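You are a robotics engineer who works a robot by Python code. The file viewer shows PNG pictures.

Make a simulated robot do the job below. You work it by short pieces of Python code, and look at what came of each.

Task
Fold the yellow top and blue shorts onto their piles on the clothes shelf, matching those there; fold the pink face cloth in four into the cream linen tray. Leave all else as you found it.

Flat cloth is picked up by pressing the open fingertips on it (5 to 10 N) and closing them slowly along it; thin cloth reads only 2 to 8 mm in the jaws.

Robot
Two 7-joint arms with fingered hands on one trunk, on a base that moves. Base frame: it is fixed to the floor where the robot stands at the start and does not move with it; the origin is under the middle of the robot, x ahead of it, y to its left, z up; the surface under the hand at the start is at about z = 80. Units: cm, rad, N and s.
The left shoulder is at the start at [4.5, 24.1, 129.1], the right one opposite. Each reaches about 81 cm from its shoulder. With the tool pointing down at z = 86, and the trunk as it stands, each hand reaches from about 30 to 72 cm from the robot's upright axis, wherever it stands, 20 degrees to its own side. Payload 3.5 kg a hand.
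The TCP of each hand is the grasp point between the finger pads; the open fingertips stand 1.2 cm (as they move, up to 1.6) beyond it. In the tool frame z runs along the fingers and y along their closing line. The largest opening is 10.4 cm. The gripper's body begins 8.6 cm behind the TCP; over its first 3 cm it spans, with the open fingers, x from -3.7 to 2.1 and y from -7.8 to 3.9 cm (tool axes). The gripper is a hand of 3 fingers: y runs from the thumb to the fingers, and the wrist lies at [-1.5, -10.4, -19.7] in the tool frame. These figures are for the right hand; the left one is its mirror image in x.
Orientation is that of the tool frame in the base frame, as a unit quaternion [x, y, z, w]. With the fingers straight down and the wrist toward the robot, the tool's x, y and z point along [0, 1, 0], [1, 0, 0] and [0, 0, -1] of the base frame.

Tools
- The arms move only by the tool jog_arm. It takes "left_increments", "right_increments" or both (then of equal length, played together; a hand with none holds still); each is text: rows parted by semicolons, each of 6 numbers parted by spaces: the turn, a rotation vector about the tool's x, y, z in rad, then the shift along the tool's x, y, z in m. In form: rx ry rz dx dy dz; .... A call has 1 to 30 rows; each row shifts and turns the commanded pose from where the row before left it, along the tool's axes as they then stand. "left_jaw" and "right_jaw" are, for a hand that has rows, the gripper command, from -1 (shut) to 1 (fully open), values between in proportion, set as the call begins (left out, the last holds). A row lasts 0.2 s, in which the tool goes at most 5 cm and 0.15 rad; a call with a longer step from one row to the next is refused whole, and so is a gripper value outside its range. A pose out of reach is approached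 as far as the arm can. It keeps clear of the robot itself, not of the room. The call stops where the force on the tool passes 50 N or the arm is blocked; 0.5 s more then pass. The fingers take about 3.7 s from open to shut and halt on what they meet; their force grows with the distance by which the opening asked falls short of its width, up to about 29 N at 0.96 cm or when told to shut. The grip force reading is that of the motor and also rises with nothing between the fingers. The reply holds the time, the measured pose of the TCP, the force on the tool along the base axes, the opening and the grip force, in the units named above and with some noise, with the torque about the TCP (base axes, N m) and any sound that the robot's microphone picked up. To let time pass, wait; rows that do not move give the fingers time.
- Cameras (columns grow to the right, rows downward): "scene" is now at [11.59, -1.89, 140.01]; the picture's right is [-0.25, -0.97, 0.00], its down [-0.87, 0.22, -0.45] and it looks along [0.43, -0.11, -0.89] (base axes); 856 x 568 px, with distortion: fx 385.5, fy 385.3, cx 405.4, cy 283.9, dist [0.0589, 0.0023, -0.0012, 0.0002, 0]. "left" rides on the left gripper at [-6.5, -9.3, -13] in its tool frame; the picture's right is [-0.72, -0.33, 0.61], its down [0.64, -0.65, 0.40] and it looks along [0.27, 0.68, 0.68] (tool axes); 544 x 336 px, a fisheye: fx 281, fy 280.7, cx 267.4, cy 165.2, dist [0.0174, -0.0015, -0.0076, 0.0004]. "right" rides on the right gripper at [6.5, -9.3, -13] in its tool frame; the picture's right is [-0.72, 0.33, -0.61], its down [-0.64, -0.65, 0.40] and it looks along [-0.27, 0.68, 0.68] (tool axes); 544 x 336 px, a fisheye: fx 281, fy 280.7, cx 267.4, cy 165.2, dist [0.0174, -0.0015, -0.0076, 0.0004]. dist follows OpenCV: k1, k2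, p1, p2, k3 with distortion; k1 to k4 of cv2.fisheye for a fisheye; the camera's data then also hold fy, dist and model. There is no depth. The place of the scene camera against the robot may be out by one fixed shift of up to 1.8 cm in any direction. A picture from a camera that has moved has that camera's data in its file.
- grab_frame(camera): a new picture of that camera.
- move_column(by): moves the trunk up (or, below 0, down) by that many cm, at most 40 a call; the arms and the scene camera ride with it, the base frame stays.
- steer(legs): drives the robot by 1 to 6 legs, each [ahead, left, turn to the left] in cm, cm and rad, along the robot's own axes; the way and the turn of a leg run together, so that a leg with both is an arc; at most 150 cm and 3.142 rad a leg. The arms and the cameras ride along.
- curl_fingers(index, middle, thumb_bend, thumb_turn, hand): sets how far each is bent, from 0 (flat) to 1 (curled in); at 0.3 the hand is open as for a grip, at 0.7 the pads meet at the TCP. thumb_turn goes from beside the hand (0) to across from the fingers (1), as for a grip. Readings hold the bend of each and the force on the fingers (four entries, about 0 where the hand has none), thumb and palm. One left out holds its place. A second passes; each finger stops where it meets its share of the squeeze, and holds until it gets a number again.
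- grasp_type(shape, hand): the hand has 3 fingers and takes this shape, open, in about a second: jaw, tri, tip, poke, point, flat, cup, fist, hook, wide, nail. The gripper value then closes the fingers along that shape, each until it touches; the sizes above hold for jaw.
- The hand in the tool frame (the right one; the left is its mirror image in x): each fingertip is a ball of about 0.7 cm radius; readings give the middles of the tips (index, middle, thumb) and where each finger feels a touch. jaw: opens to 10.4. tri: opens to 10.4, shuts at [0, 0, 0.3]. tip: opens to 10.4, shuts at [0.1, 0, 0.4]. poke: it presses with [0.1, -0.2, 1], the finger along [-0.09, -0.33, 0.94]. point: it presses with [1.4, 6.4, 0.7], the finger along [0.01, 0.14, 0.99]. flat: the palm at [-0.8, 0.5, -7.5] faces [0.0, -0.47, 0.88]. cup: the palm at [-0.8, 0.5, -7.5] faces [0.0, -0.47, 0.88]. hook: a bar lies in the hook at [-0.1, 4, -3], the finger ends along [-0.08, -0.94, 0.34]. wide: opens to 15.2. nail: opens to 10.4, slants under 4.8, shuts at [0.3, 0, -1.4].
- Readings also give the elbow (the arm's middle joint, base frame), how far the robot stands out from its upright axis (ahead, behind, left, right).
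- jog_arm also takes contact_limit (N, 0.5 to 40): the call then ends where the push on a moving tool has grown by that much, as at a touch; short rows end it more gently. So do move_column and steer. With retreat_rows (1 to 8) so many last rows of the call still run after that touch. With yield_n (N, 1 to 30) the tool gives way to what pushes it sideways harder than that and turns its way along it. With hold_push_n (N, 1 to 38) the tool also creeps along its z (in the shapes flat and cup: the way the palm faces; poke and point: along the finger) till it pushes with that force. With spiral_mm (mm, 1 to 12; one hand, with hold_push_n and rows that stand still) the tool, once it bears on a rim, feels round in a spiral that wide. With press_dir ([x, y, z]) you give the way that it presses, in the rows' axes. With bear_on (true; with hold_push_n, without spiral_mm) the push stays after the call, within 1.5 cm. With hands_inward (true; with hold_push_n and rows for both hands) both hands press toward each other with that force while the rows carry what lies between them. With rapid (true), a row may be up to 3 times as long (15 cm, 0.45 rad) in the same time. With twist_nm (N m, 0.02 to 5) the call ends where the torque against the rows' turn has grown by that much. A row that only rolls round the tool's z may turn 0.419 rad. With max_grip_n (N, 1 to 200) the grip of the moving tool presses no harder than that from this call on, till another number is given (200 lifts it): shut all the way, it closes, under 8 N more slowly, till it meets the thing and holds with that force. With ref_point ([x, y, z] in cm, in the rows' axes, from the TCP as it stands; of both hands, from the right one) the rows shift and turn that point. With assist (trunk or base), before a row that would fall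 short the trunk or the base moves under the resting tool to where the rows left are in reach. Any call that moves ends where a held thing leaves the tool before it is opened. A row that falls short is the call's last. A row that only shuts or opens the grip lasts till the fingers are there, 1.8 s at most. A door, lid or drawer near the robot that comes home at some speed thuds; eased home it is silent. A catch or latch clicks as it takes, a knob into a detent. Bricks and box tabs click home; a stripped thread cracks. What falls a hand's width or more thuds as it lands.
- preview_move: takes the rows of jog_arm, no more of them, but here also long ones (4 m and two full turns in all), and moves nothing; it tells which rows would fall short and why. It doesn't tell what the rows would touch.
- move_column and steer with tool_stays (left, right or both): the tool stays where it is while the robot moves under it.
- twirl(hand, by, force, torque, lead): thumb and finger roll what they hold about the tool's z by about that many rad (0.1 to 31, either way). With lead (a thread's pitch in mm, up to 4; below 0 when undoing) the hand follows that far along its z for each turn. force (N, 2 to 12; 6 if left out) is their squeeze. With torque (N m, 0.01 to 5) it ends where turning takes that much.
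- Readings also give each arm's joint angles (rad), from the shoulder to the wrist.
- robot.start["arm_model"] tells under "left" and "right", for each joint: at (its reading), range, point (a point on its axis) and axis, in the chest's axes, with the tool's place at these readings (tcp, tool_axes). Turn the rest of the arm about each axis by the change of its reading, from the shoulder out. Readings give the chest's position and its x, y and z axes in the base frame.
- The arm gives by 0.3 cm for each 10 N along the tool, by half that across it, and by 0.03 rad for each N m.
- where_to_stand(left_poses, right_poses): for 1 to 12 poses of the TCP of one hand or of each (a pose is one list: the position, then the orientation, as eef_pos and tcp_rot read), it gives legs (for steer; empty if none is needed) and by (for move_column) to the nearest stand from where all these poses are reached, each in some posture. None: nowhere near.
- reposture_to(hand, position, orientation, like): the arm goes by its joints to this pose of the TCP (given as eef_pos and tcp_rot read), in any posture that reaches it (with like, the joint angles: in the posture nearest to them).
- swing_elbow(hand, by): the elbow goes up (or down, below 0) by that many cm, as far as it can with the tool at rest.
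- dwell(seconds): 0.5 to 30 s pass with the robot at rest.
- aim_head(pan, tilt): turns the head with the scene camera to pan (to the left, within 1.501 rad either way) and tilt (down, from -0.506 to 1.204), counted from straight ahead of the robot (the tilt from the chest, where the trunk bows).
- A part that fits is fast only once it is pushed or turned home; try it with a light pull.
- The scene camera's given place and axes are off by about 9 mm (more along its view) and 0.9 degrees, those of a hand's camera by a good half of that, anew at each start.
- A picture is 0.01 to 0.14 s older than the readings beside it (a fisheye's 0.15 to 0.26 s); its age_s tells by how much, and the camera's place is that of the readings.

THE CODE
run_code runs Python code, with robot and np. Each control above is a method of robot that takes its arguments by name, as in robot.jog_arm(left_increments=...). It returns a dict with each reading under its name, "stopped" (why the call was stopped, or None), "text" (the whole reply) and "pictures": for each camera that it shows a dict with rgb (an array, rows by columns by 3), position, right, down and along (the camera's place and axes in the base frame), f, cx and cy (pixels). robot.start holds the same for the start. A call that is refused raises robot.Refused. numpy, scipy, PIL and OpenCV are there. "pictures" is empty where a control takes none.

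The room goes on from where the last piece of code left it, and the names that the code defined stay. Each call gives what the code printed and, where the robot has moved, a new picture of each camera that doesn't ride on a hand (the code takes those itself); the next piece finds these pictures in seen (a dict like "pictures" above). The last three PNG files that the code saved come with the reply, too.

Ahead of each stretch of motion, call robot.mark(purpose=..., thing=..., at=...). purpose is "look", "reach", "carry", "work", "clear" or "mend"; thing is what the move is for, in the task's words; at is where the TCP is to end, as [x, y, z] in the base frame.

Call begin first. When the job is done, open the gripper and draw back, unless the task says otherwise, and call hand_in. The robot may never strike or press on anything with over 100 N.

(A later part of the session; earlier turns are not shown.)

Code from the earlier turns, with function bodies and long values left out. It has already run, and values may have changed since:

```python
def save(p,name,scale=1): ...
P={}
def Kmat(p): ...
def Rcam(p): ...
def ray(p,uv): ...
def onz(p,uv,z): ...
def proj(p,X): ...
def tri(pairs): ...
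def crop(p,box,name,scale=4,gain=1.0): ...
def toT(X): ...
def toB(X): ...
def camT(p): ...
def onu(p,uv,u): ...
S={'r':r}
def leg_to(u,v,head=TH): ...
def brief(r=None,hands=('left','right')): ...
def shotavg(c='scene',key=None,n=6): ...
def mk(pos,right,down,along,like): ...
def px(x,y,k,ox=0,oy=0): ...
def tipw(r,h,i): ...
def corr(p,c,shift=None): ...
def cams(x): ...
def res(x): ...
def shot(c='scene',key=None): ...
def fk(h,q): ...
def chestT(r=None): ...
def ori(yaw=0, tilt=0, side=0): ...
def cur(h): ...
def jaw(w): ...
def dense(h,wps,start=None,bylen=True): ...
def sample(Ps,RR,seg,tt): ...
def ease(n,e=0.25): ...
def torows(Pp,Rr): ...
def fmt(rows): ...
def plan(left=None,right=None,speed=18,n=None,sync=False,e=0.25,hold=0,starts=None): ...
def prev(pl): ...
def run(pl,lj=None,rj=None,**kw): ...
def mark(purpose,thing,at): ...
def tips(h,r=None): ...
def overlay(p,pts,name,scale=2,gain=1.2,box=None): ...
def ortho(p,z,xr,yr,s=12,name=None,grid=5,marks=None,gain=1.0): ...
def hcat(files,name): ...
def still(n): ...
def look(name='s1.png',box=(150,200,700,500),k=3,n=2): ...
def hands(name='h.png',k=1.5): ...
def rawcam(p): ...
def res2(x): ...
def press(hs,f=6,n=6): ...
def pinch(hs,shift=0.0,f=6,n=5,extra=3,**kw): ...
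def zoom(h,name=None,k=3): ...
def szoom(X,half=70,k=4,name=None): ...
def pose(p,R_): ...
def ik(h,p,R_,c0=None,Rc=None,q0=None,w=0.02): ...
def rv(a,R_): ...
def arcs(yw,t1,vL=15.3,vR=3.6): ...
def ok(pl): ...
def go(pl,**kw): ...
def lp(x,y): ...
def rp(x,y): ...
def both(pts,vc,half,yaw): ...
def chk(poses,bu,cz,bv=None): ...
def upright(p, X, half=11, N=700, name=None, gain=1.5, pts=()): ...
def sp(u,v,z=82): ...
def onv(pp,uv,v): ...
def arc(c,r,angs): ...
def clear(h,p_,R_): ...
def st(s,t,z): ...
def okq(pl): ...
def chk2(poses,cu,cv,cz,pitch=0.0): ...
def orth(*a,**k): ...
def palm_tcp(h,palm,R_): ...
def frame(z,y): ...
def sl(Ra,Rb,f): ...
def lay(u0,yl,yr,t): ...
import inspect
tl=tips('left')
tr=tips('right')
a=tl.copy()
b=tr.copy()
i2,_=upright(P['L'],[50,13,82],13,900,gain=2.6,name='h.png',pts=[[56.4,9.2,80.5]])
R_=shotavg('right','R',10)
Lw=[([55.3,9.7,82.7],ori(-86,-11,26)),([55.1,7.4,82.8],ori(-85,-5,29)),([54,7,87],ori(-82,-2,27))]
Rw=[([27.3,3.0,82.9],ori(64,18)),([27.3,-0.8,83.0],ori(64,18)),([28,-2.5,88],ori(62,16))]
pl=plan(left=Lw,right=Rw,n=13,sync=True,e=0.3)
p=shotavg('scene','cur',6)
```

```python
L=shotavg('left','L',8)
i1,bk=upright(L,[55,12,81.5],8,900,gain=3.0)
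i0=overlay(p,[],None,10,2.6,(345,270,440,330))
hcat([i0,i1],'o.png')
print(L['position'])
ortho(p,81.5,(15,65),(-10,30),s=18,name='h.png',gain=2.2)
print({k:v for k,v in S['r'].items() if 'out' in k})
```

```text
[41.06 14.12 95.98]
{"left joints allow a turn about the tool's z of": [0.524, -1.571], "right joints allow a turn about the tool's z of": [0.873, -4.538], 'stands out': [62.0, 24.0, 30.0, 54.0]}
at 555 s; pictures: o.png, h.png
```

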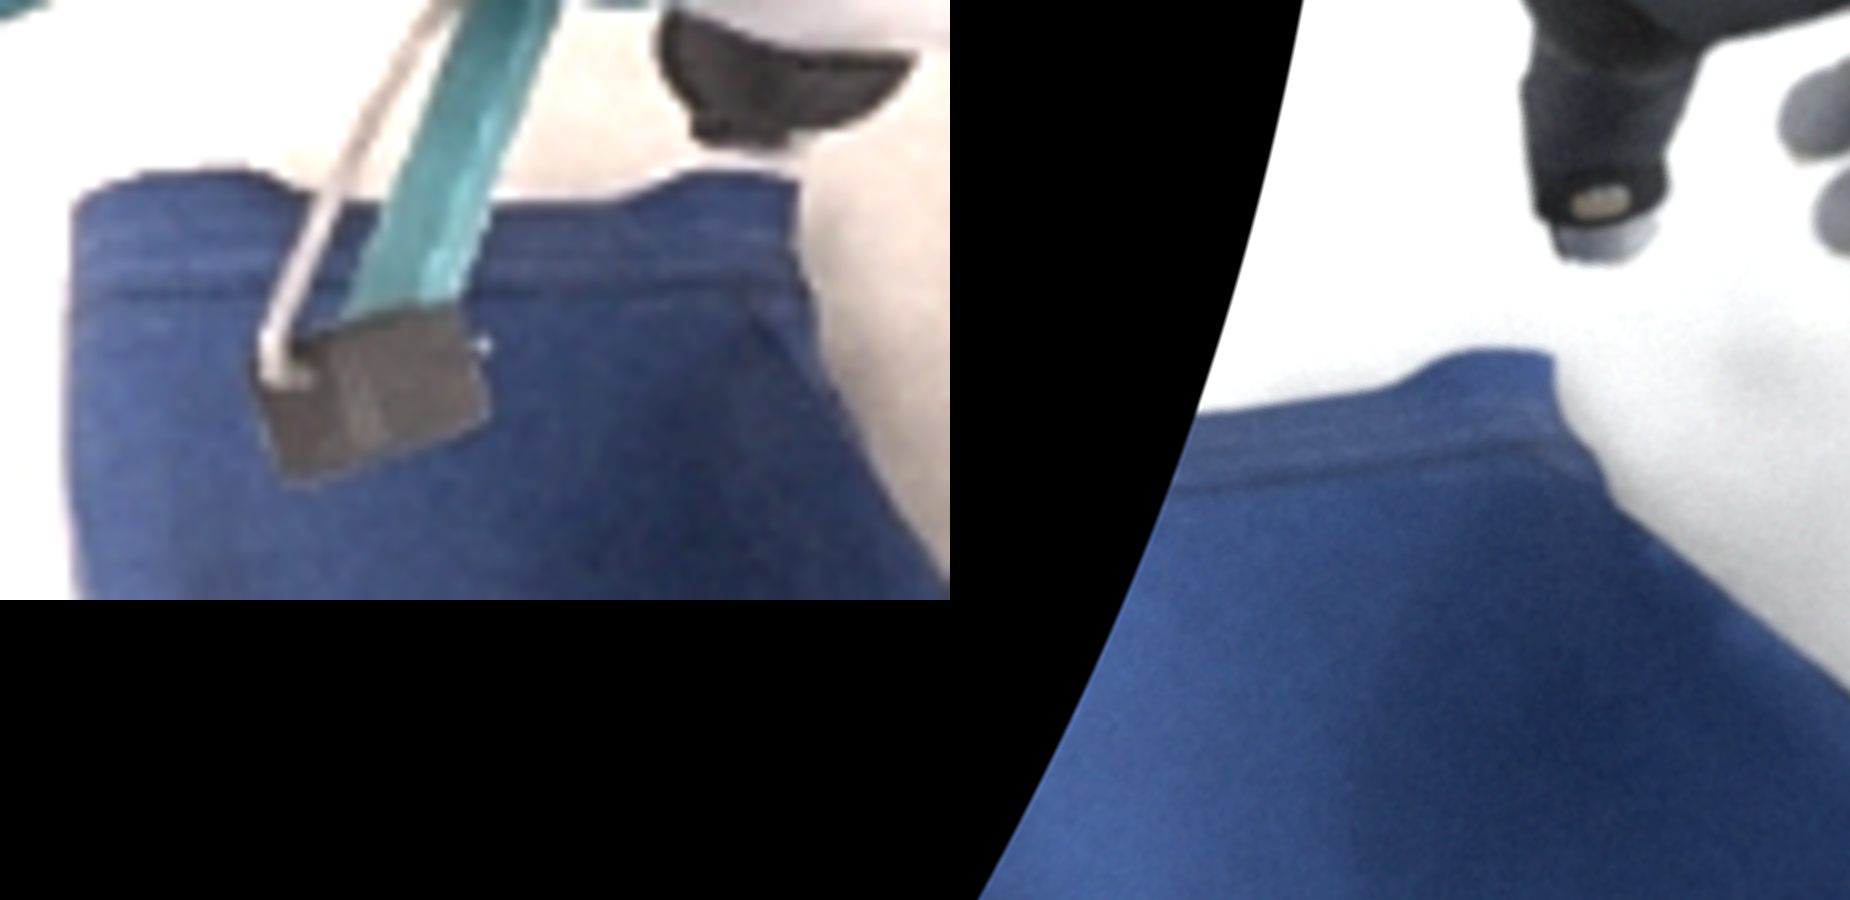

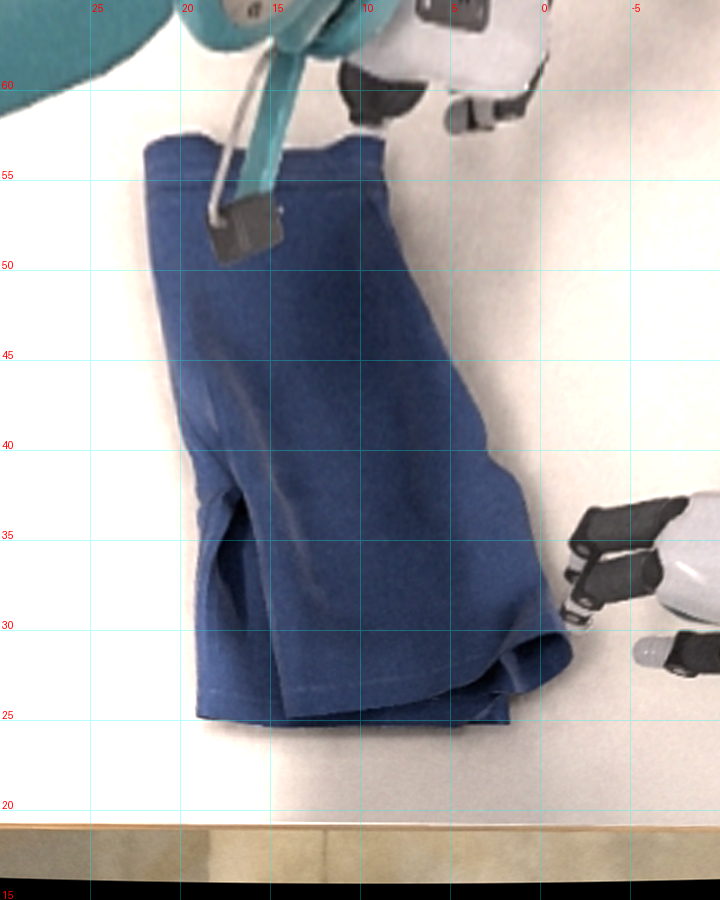

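```python
print(tri([(p,(424.5,287.7)),(L,bk(603,355))]))
print(tri([(p,(407,289.8)),(L,bk(440,385))]))
for z in (80.5,81.5,82.5): print(z,onz(L,bk(260,410),z).round(1),onz(p,(400,289.8),z).round(1),onz(p,(352,290),z).round(1),onz(p,(365,286.5),z).round(1))
print(chestT())
```

```text
(array([57.46,  8.58, 81.19]), [0.02, 0.02])
(array([56.86, 11.88, 81.34]), [0.03, 0.03])
80.5 [[57.6 15.4 80.5]] [[57.6 13.2 80.5]] [[57.5 22.2 80.5]] [[58.4 19.8 80.5]]
81.5 [[56.5 15.3 81.5]] [[56.7 13.2 81.5]] [[56.7 22.  81.5]] [[57.5 19.7 81.5]]
82.5 [[55.5 15.2 82.5]] [[55.9 13.1 82.5]] [[55.8 21.8 82.5]] [[56.6 19.5 82.5]]
(array([ -2.07,  14.25, 125.4 ]), array([[ 1.  , -0.  ,  0.09],
       [ 0.  ,  1.  ,  0.  ],
       [-0.09, -0.  ,  1.  ]]))
at 555 s; pictures: none, as the robot has not moved
```

```python
RL=ori(-25,-1); RR=ori(25,-1)
mark('reach','blue shorts',[55.8,15.5,81.7])
Lw=[([54.3,16,88],ori(-52,-1,13)),([55.6,20.2,86.5],ori(-28,-1,2)),([55.8,20.2,84.2],RL)]
Rw=[([41,2,89],ori(44,8)),([54,9.5,87],ori(27,0)),([55.9,10.7,84.2],RR)]
pl=plan(left=Lw,right=Rw,speed=16,sync=True)
print(okq(pl))
go(pl,lj=jaw(4.2),rj=jaw(4.2)); brief()
tl=tips('left'); tr=tips('right'); print(tl.round(2),tr.round(2))
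a=tl.copy(); a[:,2]=81; b=tr.copy(); b[:,2]=81
L=shotavg('left','L',4);R_=shotavg('right','R',4)
i1,_=upright(L,[56,18,81],9,800,gain=2.4,pts=list(a)+list(b))
i2,_=upright(R_,[56,13,81],9,800,gain=2.4,pts=list(a)+list(b))
hcat([i1,i2],'h.png')
```

```text
right hand would fall short: row 12, 13 (row 12: joint 5, 7 at its end (1 is at the shoulder); short by 0.9 cm
right hand would fall short: row 12, 13 (row 12: joint 5, 7 at its end (1 is at the shoulder); short by 0.9 cm and 0.035 rad; the last pose is in reach with the trunk moved by -10.0 cm; with assist the robot looks for a place from which the rows are in reach)
left fingertips at the last pose, as now bent (base frame): [[60.1, -4.9, 83.8], [61.3, -3.8, 83.8], [57.9, -1.6, 83.9]]
right fingertips at the last pose, as now bent (base frame): [[57.6, -11.5, 83.6], [57.5, -13.2, 83.6], [53.6, -12.2, 83.8]]
Traceback (most recent call last):
  File "code179", line 7, in <module>
    go(pl,lj=jaw(4.2),rj=jaw(4.2)); brief()
    ~~^^^^^^^^^^^^^^^^^^^^^^^^^^^^
  File "code43", line 9, in go
    if not ok(pl): raise RuntimeError('short')
                   ^^^^^^^^^^^^^^^^^^^^^^^^^^^
RuntimeError: short
at 555 s; pictures: scene
```

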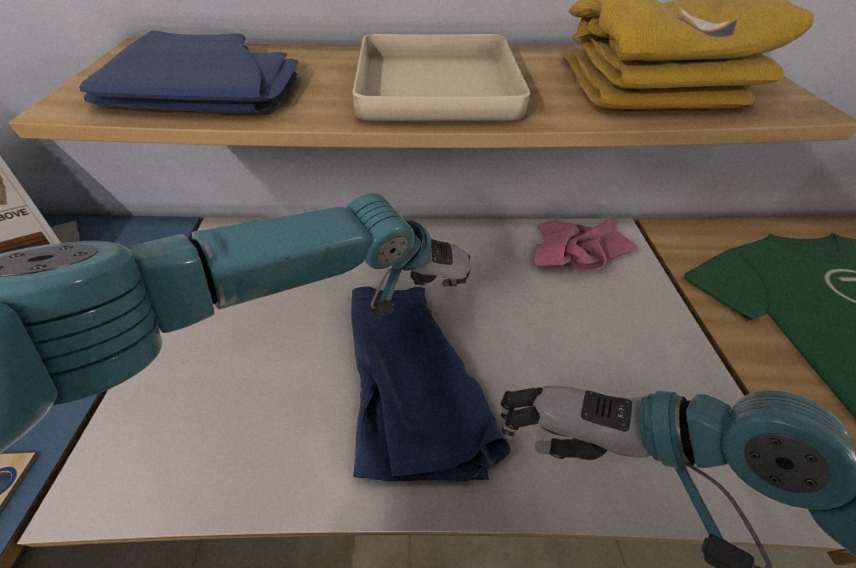

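```python
qR=np.array(S['r']['right_joint angles']); qL=np.array(S['r']['left_joint angles']); print(qR.round(2),qL.round(2))
for q0 in (qR,[0.5,0.6,-0.6,1.3,0.2,-0.5,0.2]):
    q,e,pts=ik('right',[55.9,10.7,84.2],RR,q0=q0); print(q.round(2),round(e,2))
q,e,pts=ik('left',[55.8,20.2,84.2],RL,q0=qL); print(q.round(2),round(e,2))
for mid in [([41,2,89],ori(44,20)),([38,2,89],ori(30,0)),([41,2,89],ori(60,0)),([44,2,89],ori(44,25)),([36,0,89],ori(44,-5)),([45,-2,89],ori(55,15)),([45,-4,90],ori(35,15))]:
    pl=plan(right=[mid,([54,9.5,87],ori(27,0)),([55.9,10.7,84.2],RR)],left=Lw,speed=16,sync=True)
    print(mid[0],okq(pl))
```

```text
[-0.1   0.88 -0.31  2.2  -1.93  0.78  2.52] [ 1.24  0.02 -1.54  0.95  1.09 -0.61 -0.56]
[ 0.84 -0.1  -0.36  0.89 -2.84  1.01  2.98] 2.02
[ 0.88  0.02 -0.7   0.97  0.41 -0.99  0.14] 0.0
[ 1.12  0.24 -1.3   1.03  0.79 -0.81  0.45] 0.0
[41, 2, 89] right hand would fall short: row 12, 13 (row 12: joint 5, 7 at its end (1 is at the shoulder); short by 0.7 cm
[38, 2, 89] right hand would fall short: row 10, 13, 15 (row 10: joint 5, 7 at its end (1 is at the shoulder); short by 3.
[41, 2, 89] right hand would fall short: row 13 (row 13: joint 5, 7 at its end (1 is at the shoulder); short by 1.7 cm and
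[44, 2, 89] right hand would fall short: row 12, 13 (row 12: joint 5, 7 at its end (1 is at the shoulder); short by 0.6 cm
[36, 0, 89] right hand would fall short: row 14, 16 (row 14: joint 5, 7 at its end (1 is at the shoulder); short by 2.4 cm
[45, -2, 89] right hand would fall short: row 13 (row 13: joint 5, 7 at its end (1 is at the shoulder); short by 1.7 cm and
[45, -4, 90] right hand would fall short: row 12, 14 (row 12: joint 5, 7 at its end (1 is at the shoulder); short by 1.1 cm
at 555 s; pictures: scene
```

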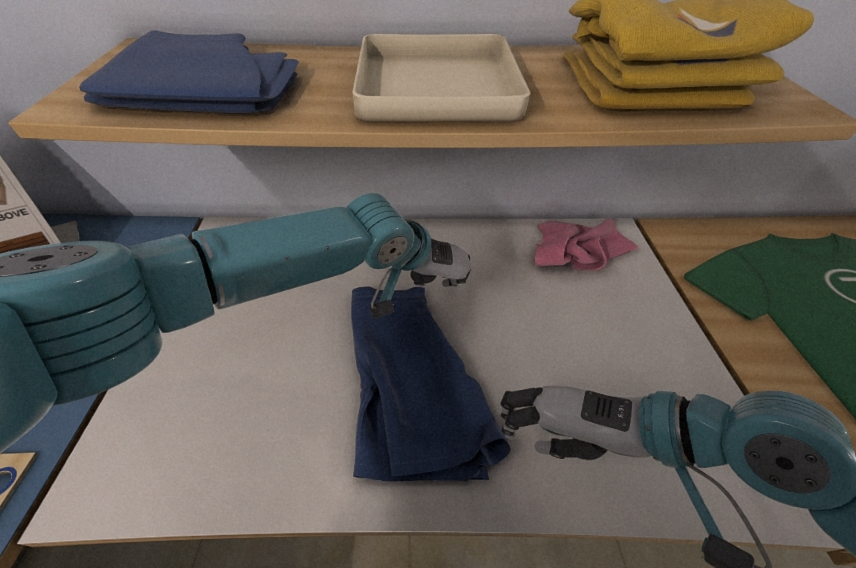

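```python
c0,Rc=chestT()
tgt=[46,0,90]; Rt=ori(35,5)
q1,e,pts=ik('right',tgt,Rt,q0=[0.6,0.5,-0.6,1.3,0.2,-0.7,0.2]); print(q1.round(2),e)
for f in np.linspace(0,1,9):
    q=qR+(q1-qR)*f; a_,b_,pp,_=fk('right',q); X=Rc@a_+c0; Rw_=Rc@b_
    print(round(f,2),X.round(1),'z',Rw_[:,2].round(2),'cam',(X+Rw_@[6.5,-9.3,-13]).round(1),'wrist',(X+Rw_@[-1.5,-10.4,-19.7]).round(1))
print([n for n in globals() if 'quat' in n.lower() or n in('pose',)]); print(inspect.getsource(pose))
```

```text
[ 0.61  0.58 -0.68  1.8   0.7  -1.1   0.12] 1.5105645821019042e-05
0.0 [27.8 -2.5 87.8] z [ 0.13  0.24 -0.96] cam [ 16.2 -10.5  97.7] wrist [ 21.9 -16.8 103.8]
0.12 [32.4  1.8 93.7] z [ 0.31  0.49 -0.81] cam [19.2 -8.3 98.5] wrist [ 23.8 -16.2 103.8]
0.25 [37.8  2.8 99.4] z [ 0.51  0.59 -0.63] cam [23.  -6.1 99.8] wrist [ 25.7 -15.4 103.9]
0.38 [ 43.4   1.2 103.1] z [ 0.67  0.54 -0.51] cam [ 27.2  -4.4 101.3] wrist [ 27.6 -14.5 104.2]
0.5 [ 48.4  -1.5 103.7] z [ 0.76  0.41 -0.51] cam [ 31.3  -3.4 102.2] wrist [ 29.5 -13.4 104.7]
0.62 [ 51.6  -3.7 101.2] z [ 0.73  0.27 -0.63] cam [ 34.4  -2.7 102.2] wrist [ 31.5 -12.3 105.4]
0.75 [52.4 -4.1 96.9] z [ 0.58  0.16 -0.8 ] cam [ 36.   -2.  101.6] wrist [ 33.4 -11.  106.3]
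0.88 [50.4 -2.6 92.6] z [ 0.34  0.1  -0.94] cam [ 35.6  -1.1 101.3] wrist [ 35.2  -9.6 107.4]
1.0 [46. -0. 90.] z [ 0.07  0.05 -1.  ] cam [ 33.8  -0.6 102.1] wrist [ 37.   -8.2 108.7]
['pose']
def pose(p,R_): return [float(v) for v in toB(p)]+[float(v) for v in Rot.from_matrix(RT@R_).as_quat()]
at 555 s; pictures: none, as the robot has not moved
```

```python
tgt=[42,-1,90]; Rt=ori(38,5)
q1,e,pts=ik('right',tgt,Rt,q0=[0.6,0.5,-0.6,1.3,0.2,-0.7,0.2]); print(q1.round(2),e)
mark('reach','blue shorts',[55.9,10.7,81.7])
ps=pose(tgt,Rt)
S['r']=robot.reposture_to(hand='right',position=ps[:3],orientation=ps[3:],like=[float(x) for x in q1]); brief(); print(np.round(S['r']['right_joint angles'],2))
Lw=[([54.6,17,87.5],ori(-48,-1,11)),([55.6,20.2,86.5],ori(-28,-1,2)),([55.8,20.2,84.2],RL)]
Rw=[([48,3,89],ori(33,3)),([54.5,9.5,86.8],ori(27,0)),([55.9,10.7,84.2],RR)]
pl=plan(left=Lw,right=Rw,speed=16,sync=True)
go(pl,lj=jaw(4.2),rj=jaw(4.2)); brief()
tl=tips('left'); tr=tips('right'); print(tl.round(2),tr.round(2))
a=tl.copy(); a[:,2]=81; b=tr.copy(); b[:,2]=81
L=shotavg('left','L',4);R_=shotavg('right','R',4)
i1,_=upright(L,[56,18,81],9,800,gain=2.4,pts=list(a)+list(b))
i2,_=upright(R_,[56,13,81],9,800,gain=2.4,pts=list(a)+list(b))
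hcat([i1,i2],'h.png')
```

```text
[ 0.54  0.69 -0.68  1.95  0.74 -1.08  0.14] 1.7063655944967565e-05
t 559.0 stopped: None
left pos [54.11  7.14 87.  ] y [ 0.14 -0.99 -0.04] z [ 0.45  0.1  -0.89] F [ 5.14 -2.39 -1.3 ] w 2.57 gf 0.1 elbow [ 27.53  36.07 112.9 ]
right pos [42.   -0.94 90.04] y [0.79 0.61 0.09] z [ 0.07  0.05 -1.  ] F [-0.37 -0.92 -0.6 ] w 2.5 gf 0.0 elbow [ 12.48 -27.73 104.2 ]
base [-5.22 14.25] 0.004 chest [ -2.06  14.23 125.41] travel [-34.8, 40.6] head [0.0, 0.867]
[ 0.54  0.7  -0.69  1.96  0.73 -1.08  0.14]
t 562.6 stopped: None
left pos [55.85 20.21 84.21] y [ 0.91 -0.42 -0.01] z [-0.01  0.01 -1.  ] F [ 1.52 -0.01 -0.8 ] w 4.25 gf 0.0 elbow [ 25.99  42.8  110.4 ]
right pos [55.85 10.66 84.13] y [ 0.91  0.42 -0.02] z [-0.02 -0.   -1.  ] F [-1.29 -0.55  0.3 ] w 4.17 gf 0.0 elbow [ 23.55  -9.48 106.2 ]
base [-5.22 14.25] 0.004 chest [ -2.05  14.22 125.35] travel [-34.8, 40.6] head [0.0, 0.867]
[[58.12 18.6  83.78]
 [58.83 20.   83.73]
 [53.24 21.35 83.92]] [[58.06 12.38 83.63]
 [58.83 10.82 83.69]
 [53.16  9.48 83.9 ]]
at 563 s; pictures: scene, h.png
```

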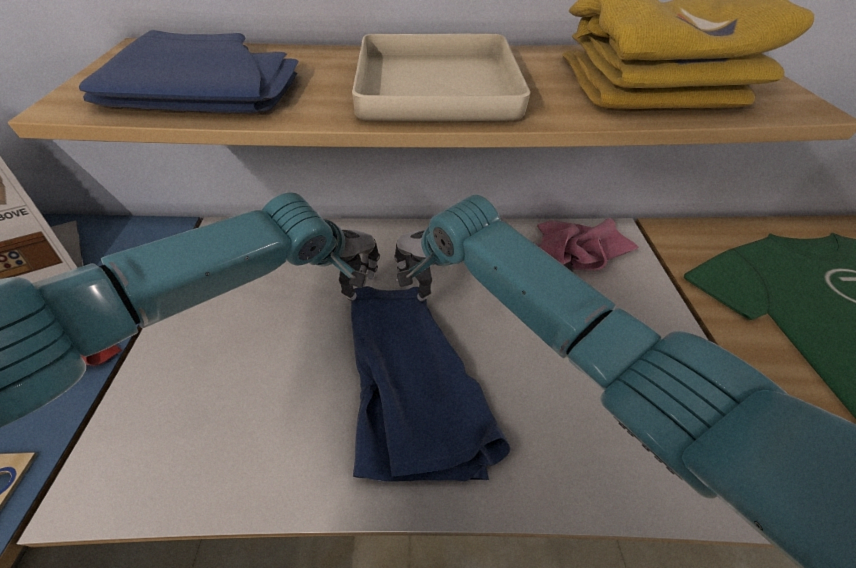

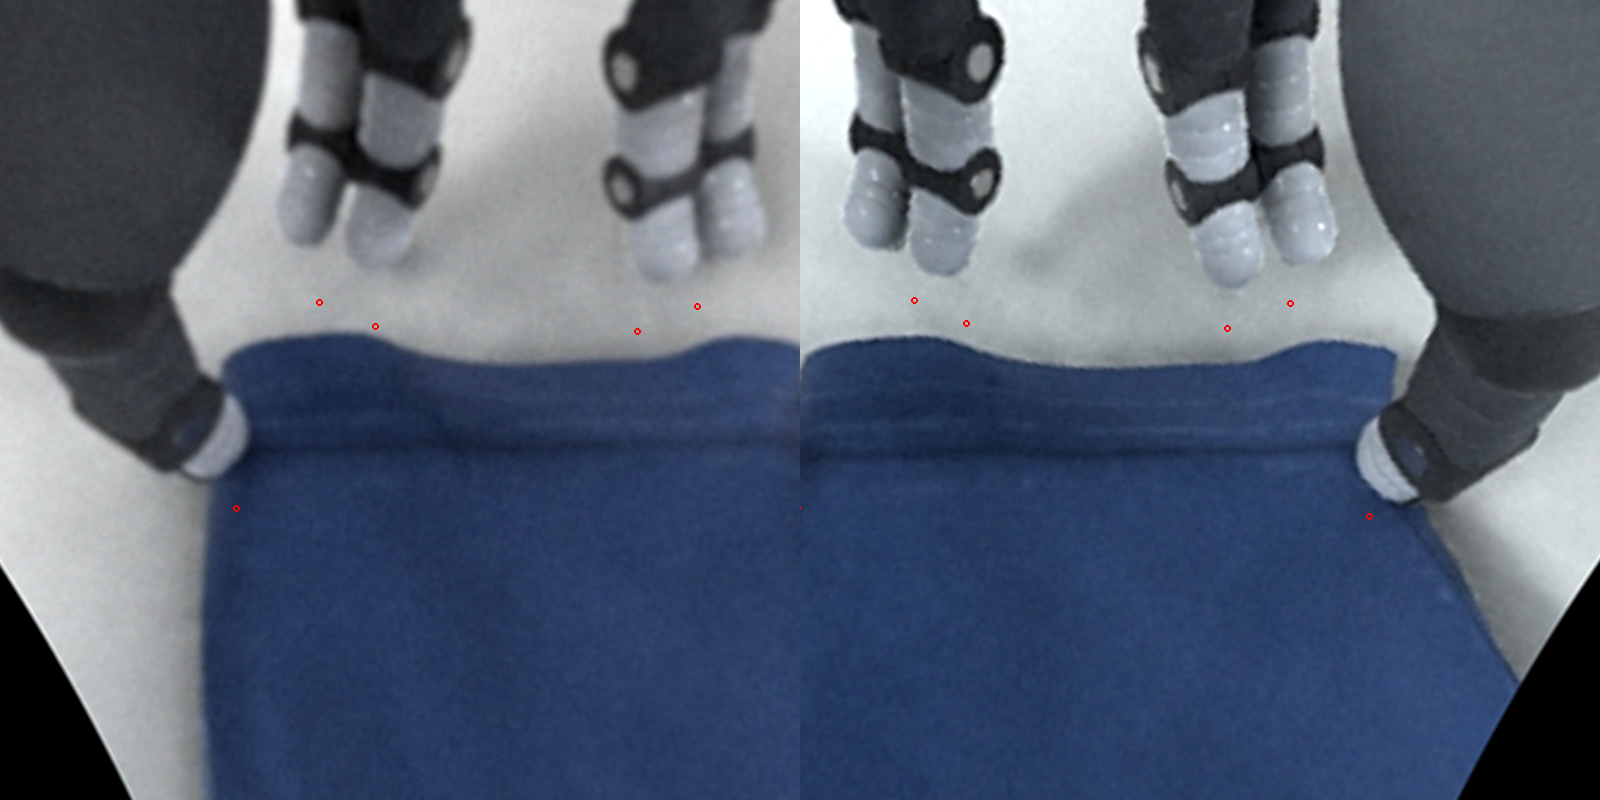

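```python
pl=plan(left=[[55.7,20.0,81.9]],right=[[55.7,10.8,81.85]],n=5)
go(pl); brief()
press(['left','right'],7,7); brief()
print(tips('left').round(2),tips('right').round(2))
pinch(['left','right'],shift=-0.7,f=7,n=7,extra=4,max_grip_n=18); brief()
print(tips('left').round(2),tips('right').round(2))
L=shotavg('left','L',4);R_=shotavg('right','R',4)
i1,_=upright(L,[55,18,81],9,800,gain=2.4)
i2,_=upright(R_,[55,13,81],9,800,gain=2.4)
hcat([i1,i2],'h.png')
```

```text
t 563.9 stopped: None
left pos [55.69 20.02 81.85] y [ 0.91 -0.42 -0.01] z [-0.01  0.01 -1.  ] F [ 1.   -0.56 -1.2 ] w 4.25 gf 0.1 elbow [ 25.56  41.75 109.5 ]
right pos [55.73 10.72 81.82] y [ 0.91  0.42 -0.02] z [-0.02 -0.01 -1.  ] F [-1.2  -1.27 -0.9 ] w 4.17 gf 0.1 elbow [ 23.33  -8.7  105.9 ]
base [-5.22 14.25] 0.004 chest [ -2.05  14.23 125.35] travel [-34.8, 40.6] head [0.0, 0.867]
t 565.5 stopped: None
left pos [55.71 19.98 81.38] y [ 0.91 -0.42 -0.02] z [-0.02  0.01 -1.  ] F [0.06 0.89 6.8 ] w 4.25 gf 0.1 elbow [ 25.53  41.3  109.4 ]
right pos [55.72 10.82 81.29] y [ 0.91  0.42 -0.02] z [-0.02 -0.   -1.  ] F [-0.88 -2.54  6.8 ] w 4.13 gf 0.0 elbow [ 23.36  -8.26 106.01]
base [-5.22 14.25] 0.004 chest [ -2.18  14.23 125.35] travel [-34.8, 40.6] head [0.0, 0.867]
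[[57.98 18.37 80.94]
 [58.68 19.76 80.89]
 [53.13 21.27 81.11]] [[57.93 12.55 80.78]
 [58.71 10.99 80.84]
 [53.07  9.53 81.03]]
t 568.1 stopped: None
left pos [55.07 20.11 81.38] y [ 0.91 -0.42 -0.01] z [-0.01  0.   -1.  ] F [-0.07 -1.88  6.7 ] w 0.0 gf 17.8 elbow [ 25.27  42.17 109.1 ]
right pos [55.04 10.61 81.27] y [ 0.91  0.42 -0.02] z [-0.02 -0.   -1.  ] F [-1.65  0.06  6.5 ] w 0.08 gf 18.1 elbow [ 22.86  -9.12 105.3 ]
base [-5.22 14.25] 0.003 chest [ -2.2   14.22 125.36] travel [-34.8, 40.6] head [0.0, 0.867]
[[54.82 19.54 81.03]
 [55.53 20.87 81.07]
 [53.88 20.67 81.06]] [[54.78 11.21 80.93]
 [55.36  9.69 81.07]
 [53.63  9.97 81.11]]
at 568 s; pictures: scene, h.png
```

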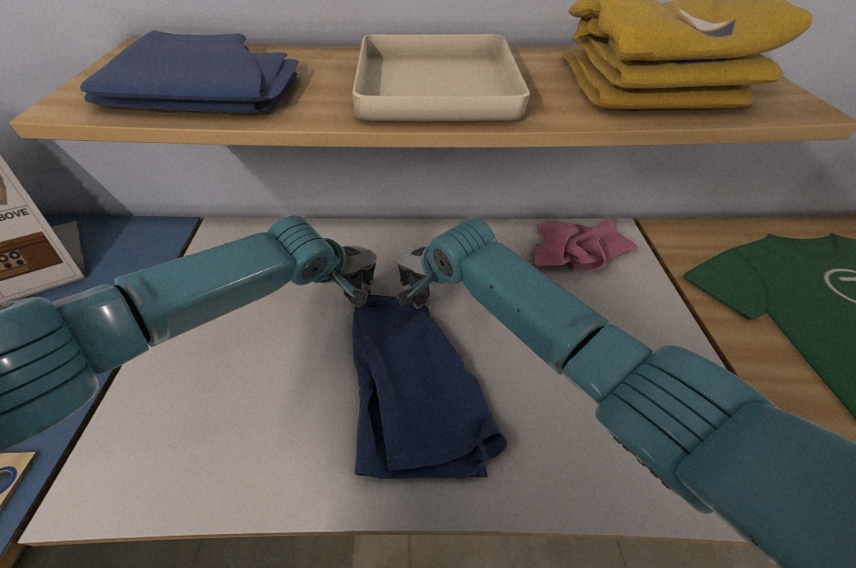

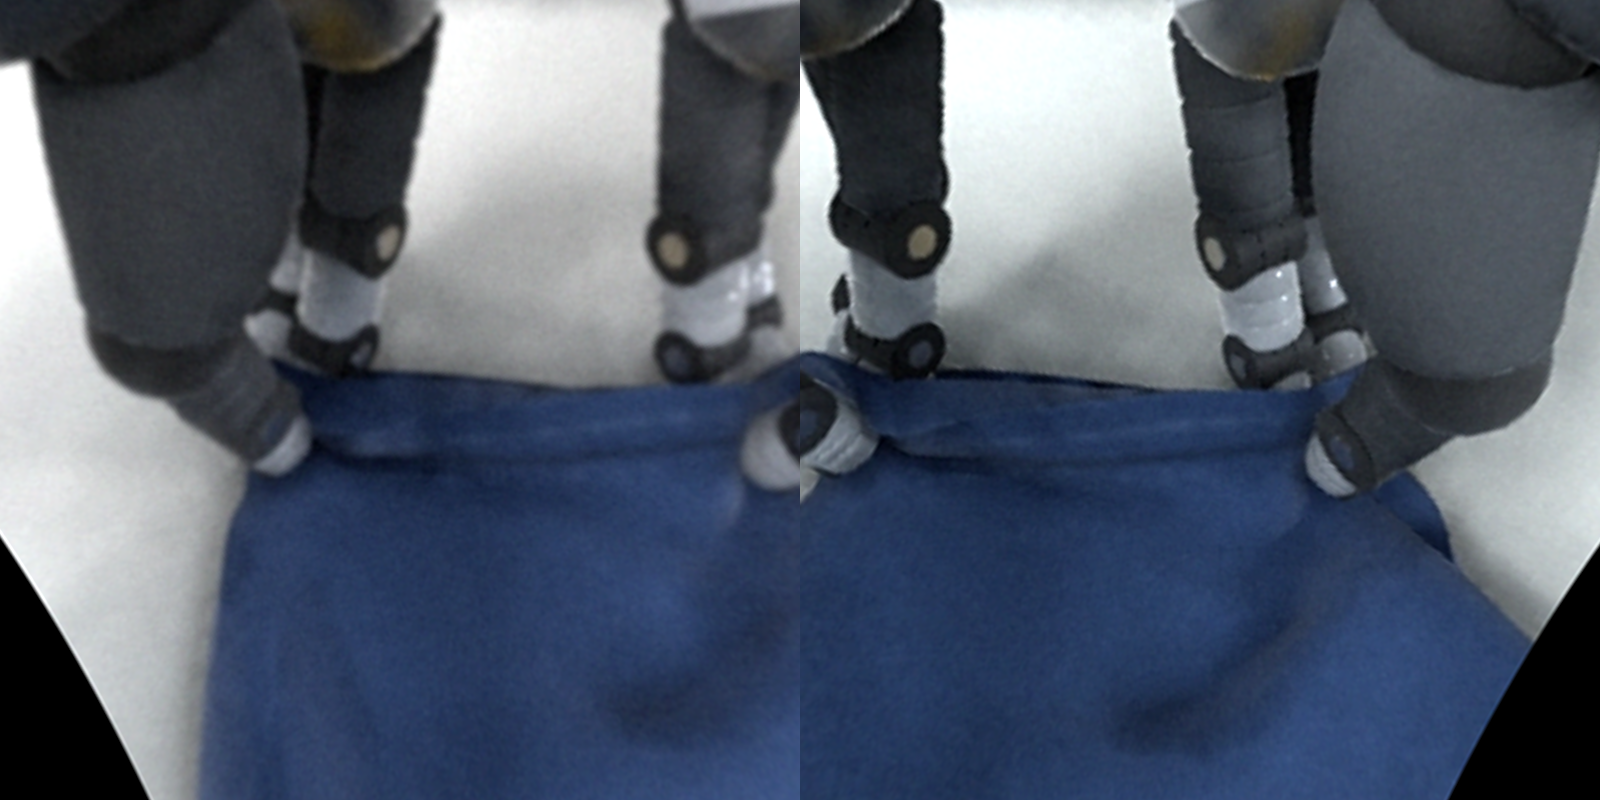

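```python
mark('carry','blue shorts',[73.5,42,119])
pl=plan(left=[[55,20.1,84],([53,20.1,90],ori(-25,4))],right=[[55,10.6,84],([53,10.6,90],ori(25,4))],speed=10,sync=True)
go(pl); brief()
L=shotavg('left','L',4);R_=shotavg('right','R',4)
i1,_=upright(L,[52,18,86],12,800,gain=2.4)
i2,_=upright(R_,[52,12,86],12,800,gain=2.4)
hcat([i1,i2],'h.png')
p=shotavg('scene','cur',4)
overlay(p,[],'o.png',4,2.2,(310,230,540,495))
```

```text
t 569.8 stopped: None
left pos [53.01 20.21 89.5 ] y [ 0.91 -0.42  0.06] z [ 0.06 -0.02 -1.  ] F [ 1.21 -1.33 -1.9 ] w 0.0 gf 18.2 elbow [ 24.76  47.49 110.4 ]
right pos [52.99 10.43 89.5 ] y [0.9  0.42 0.06] z [ 0.06  0.03 -1.  ] F [-0.36 -0.69 -1.  ] w 0.08 gf 17.6 elbow [ 21.43 -13.2  104.1 ]
base [-5.22 14.25] 0.004 chest [ -2.04  14.23 125.34] travel [-34.8, 40.6] head [0.0, 0.867]
at 570 s; pictures: scene, h.png, o.png
```

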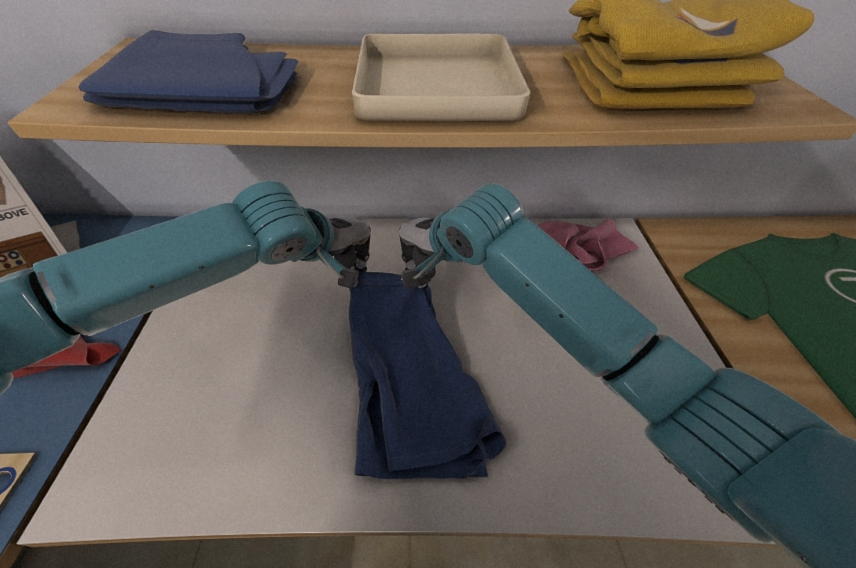

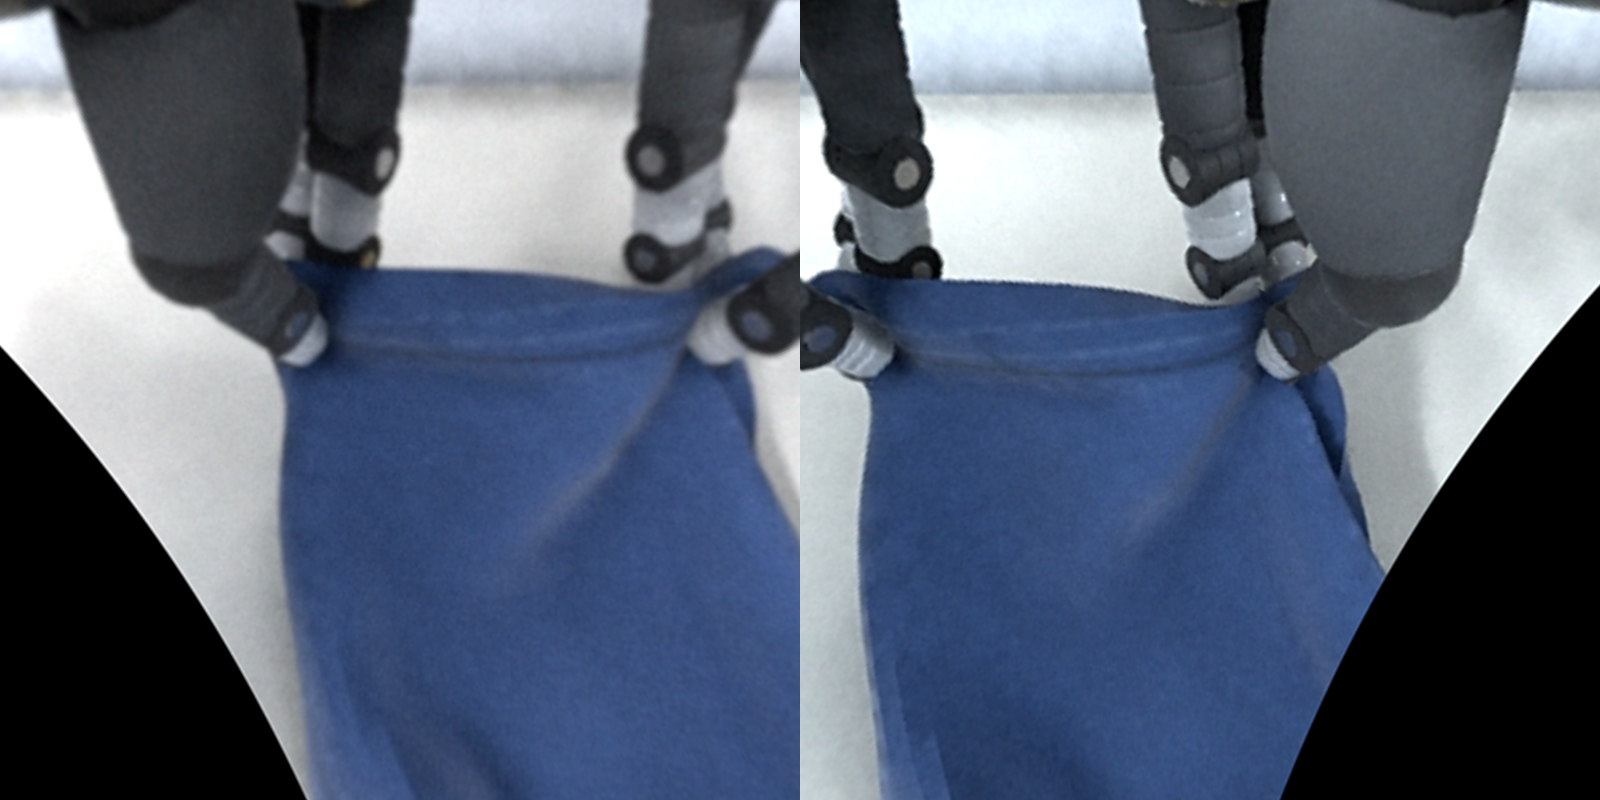

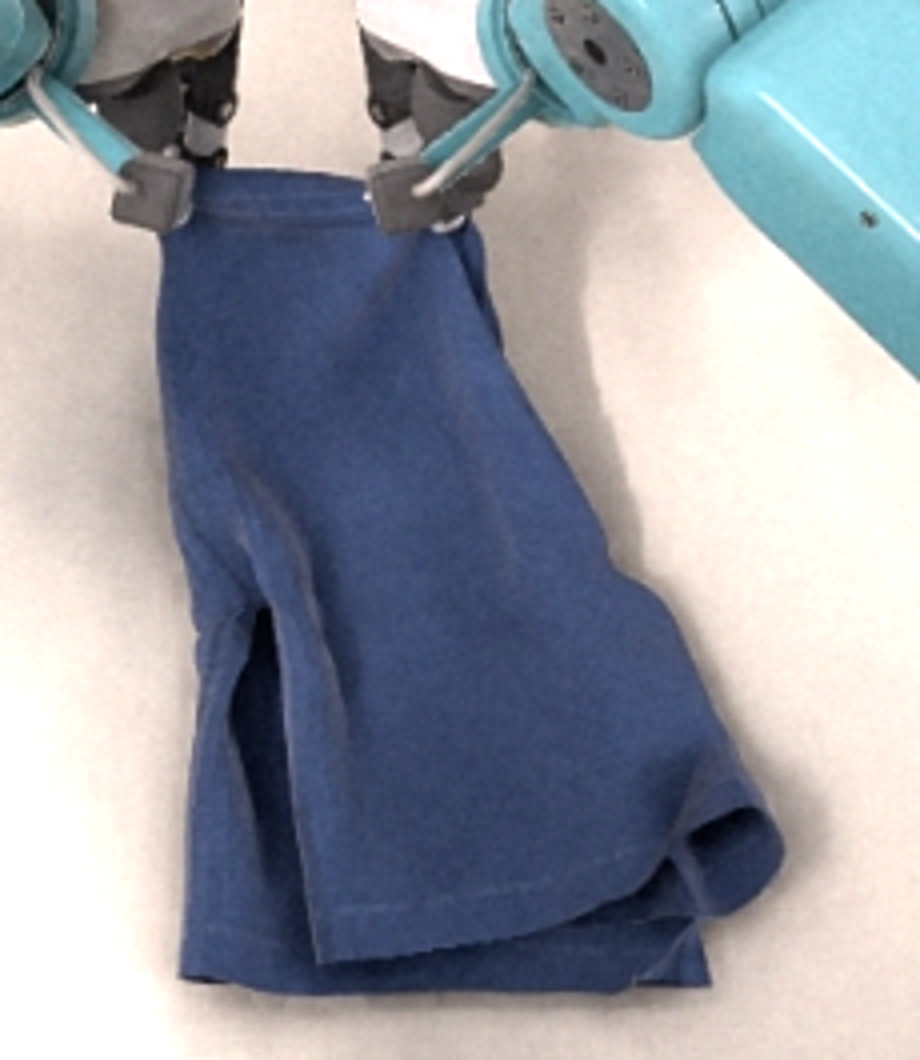

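```python
for k,v in P.items():
    print(k,np.round(v['position'],0),np.round(v['along'],2),v['rgb'].shape)
print(S['r']['text'][-1500:])
```

```text
a [ 16.  -1. 147.] [ 0.9  -0.09 -0.44] (568, 856, 3)
s [ 12.  -2. 140.] [ 0.43 -0.11 -0.89] (568, 856, 3)
b [  3.  11. 147.] [ 0.89 -0.1  -0.44] (568, 856, 3)
aT [ 15.   5. 147.] [ 0.86  0.27 -0.44] (568, 856, 3)
sT [ 11.   3. 140.] [ 0.44  0.07 -0.89] (568, 856, 3)
L0 [ 14.  24. 112.] [ 0.68  0.26 -0.68] (336, 544, 3)
R0 [ 23.   3. 116.] [ 0.68 -0.27 -0.68] (336, 544, 3)
c [  2.  10. 140.] [ 0.66 -0.01 -0.75] (568, 856, 3)
L1 [22. 48. 99.] [ 0.6  -0.42 -0.68] (336, 544, 3)
R1 [ 21. -30. 105.] [ 0.61  0.42 -0.67] (336, 544, 3)
cur [ 11.  13. 136.] [ 0.66 -0.01 -0.75] (568, 856, 3)
L [ 41.  18. 102.] [ 0.77 -0.06 -0.63] (336, 544, 3)
R [ 42.  12. 101.] [ 0.78  0.05 -0.62] (336, 544, 3)
hi [  1.   8. 161.] [ 0.66 -0.01 -0.75] (568, 856, 3)
pile [ 10. -21. 154.] [ 0.66 -0.01 -0.75] (568, 856, 3)
shA [  5.  22. 154.] [ 0.66 -0.01 -0.75] (568, 856, 3)
shB [  8.  22. 136.] [ 0.66 -0.01 -0.75] (568, 856, 3)
t: 569.8
left_eef_pos: [56.7, -2.03, 89.5]
left_tcp_rot: [0.932, 0.36, 0.014, 0.028]
left_contact_force: [0.6, -1.7, -1.9]
left_wrist_torque: [0.03, 0.05, -0.04]
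left_grip_width: 0.0
left_finger_force: 18.2
left_shape: jaw
left_bend: [0.71, 0.72, 0.67, 1.0]
left_finger forces: [0.0, 0.1, 0.0, 0.0, 0.0, 0.1]
left_fingertips: [[-0.61, 0.13, 0.28], [0.98, -0.03, 0.34], [-0.05, -1.2, 0.36]]
left_joint angles: [1.098, 0.4, -1.265, 1.422, 0.644, -0.953, 0.646]
left_elbow: [41.3, 34.1, 110.4]
right_eef_pos: [52.87, -11.03, 89.5]
right_tcp_rot: [0.694, 0.72, 0.023, 0.023]
right_contact_force: [-0.6, -0.5, -1.0]
right_wrist_torque: [0.18, -0.18, 0.06]
right_grip_width: 0.08
right_finger_force: 17.6
right_shape: jaw
right_bend: [0.71, 0.72, 0.63, 1.0]
right_finger forces: [0.0, 0.1, 0.0, 0.0, 0.0, 0.1]
right_fingertips: [[0.74, -0.07, 0.31], [-0.97, -0.1, 0.19], [0.02, -1.55, 0.19]]
right_joint angles: [0.82, 0.18, -0.785, 1.393, 0.405, -1.134, 0.323]
right_elbow: [14.6, -20.5, 104.1]
left joints allow a turn about the tool's z of: [1.222, -0.873]
right joints allow a turn about the tool's z of: [0.873, -1.222]
trunk travel left (down, up): [-34.8, 40.6]
robot x, y, heading: [0.74, 15.16, -0.396]
stands out: [63.0, 24.0, 41.0, 35.0]
chest position: [3.66, 13.9, 125.34]
chest axes: [[0.9176, -0.3866, -0.0926], [0.3883, 0.9215, 0.0001], [0.0853, -0.036, 0.9957]]
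head pan, tilt: [0.0, 0.867]
at 570 s; pictures: none, as the robot has not moved
```

```python
hcat([overlay(P['hi'],[],None,1.1,1.6),overlay(P['c'],[],None,1.1,1.6)],'o.png')
hcat([overlay(P['shA'],[],None,1.1,1.6),overlay(P['sT'],[],None,1.1,1.8)],'h.png')
```

```text
at 570 s; pictures: o.png, h.png
```

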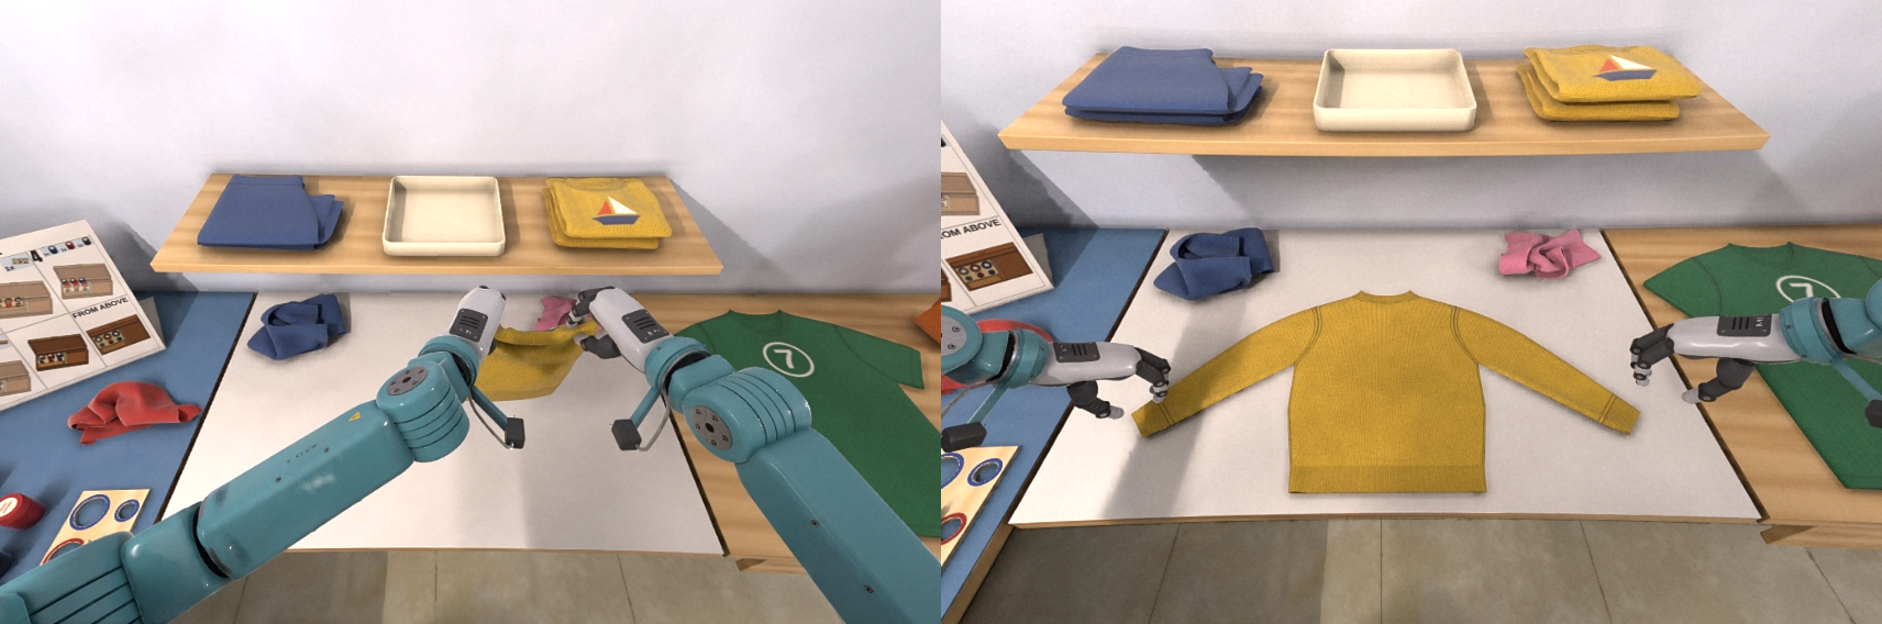

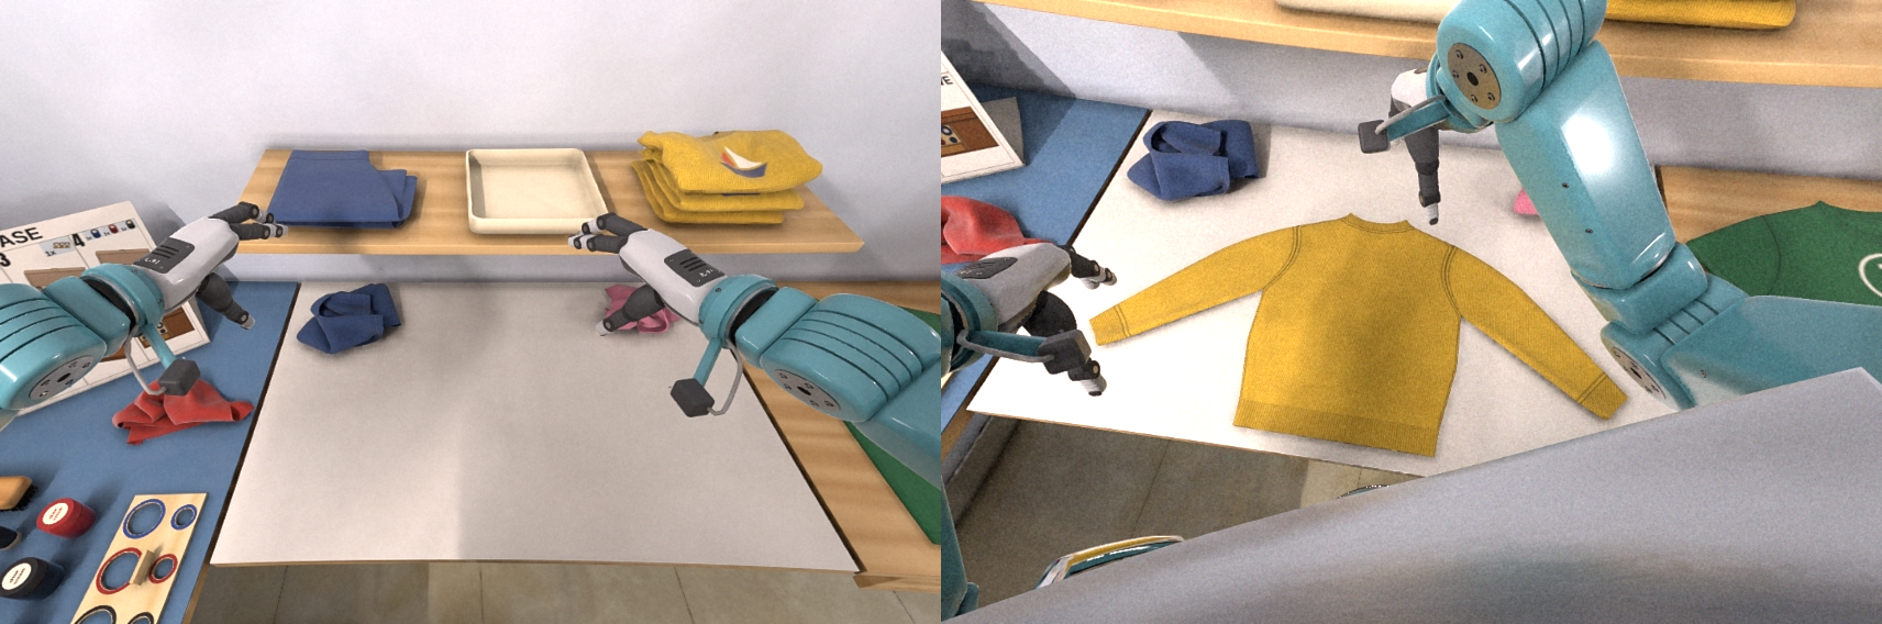

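```python
i0=orth(P['c'],80,(-15,40),(30,90),s=12,gain=1.6)
i1=orth(P['shA'],80,(-15,40),(30,90),s=12,gain=1.6)
hcat([i0,i1],'o.png')
i0=orth(P['sT'],0,(-30,70),(-10,110),s=7,grid=10,gain=2.5)
i1=orth(P['c'],0,(-30,70),(-10,110),s=7,grid=10,gain=2.5)
hcat([i0,i1],'h.png')
print(robot.start.get('stands out'))
```

```text
[52.0, 24.0, 35.0, 38.0]
at 570 s; pictures: o.png, h.png
```

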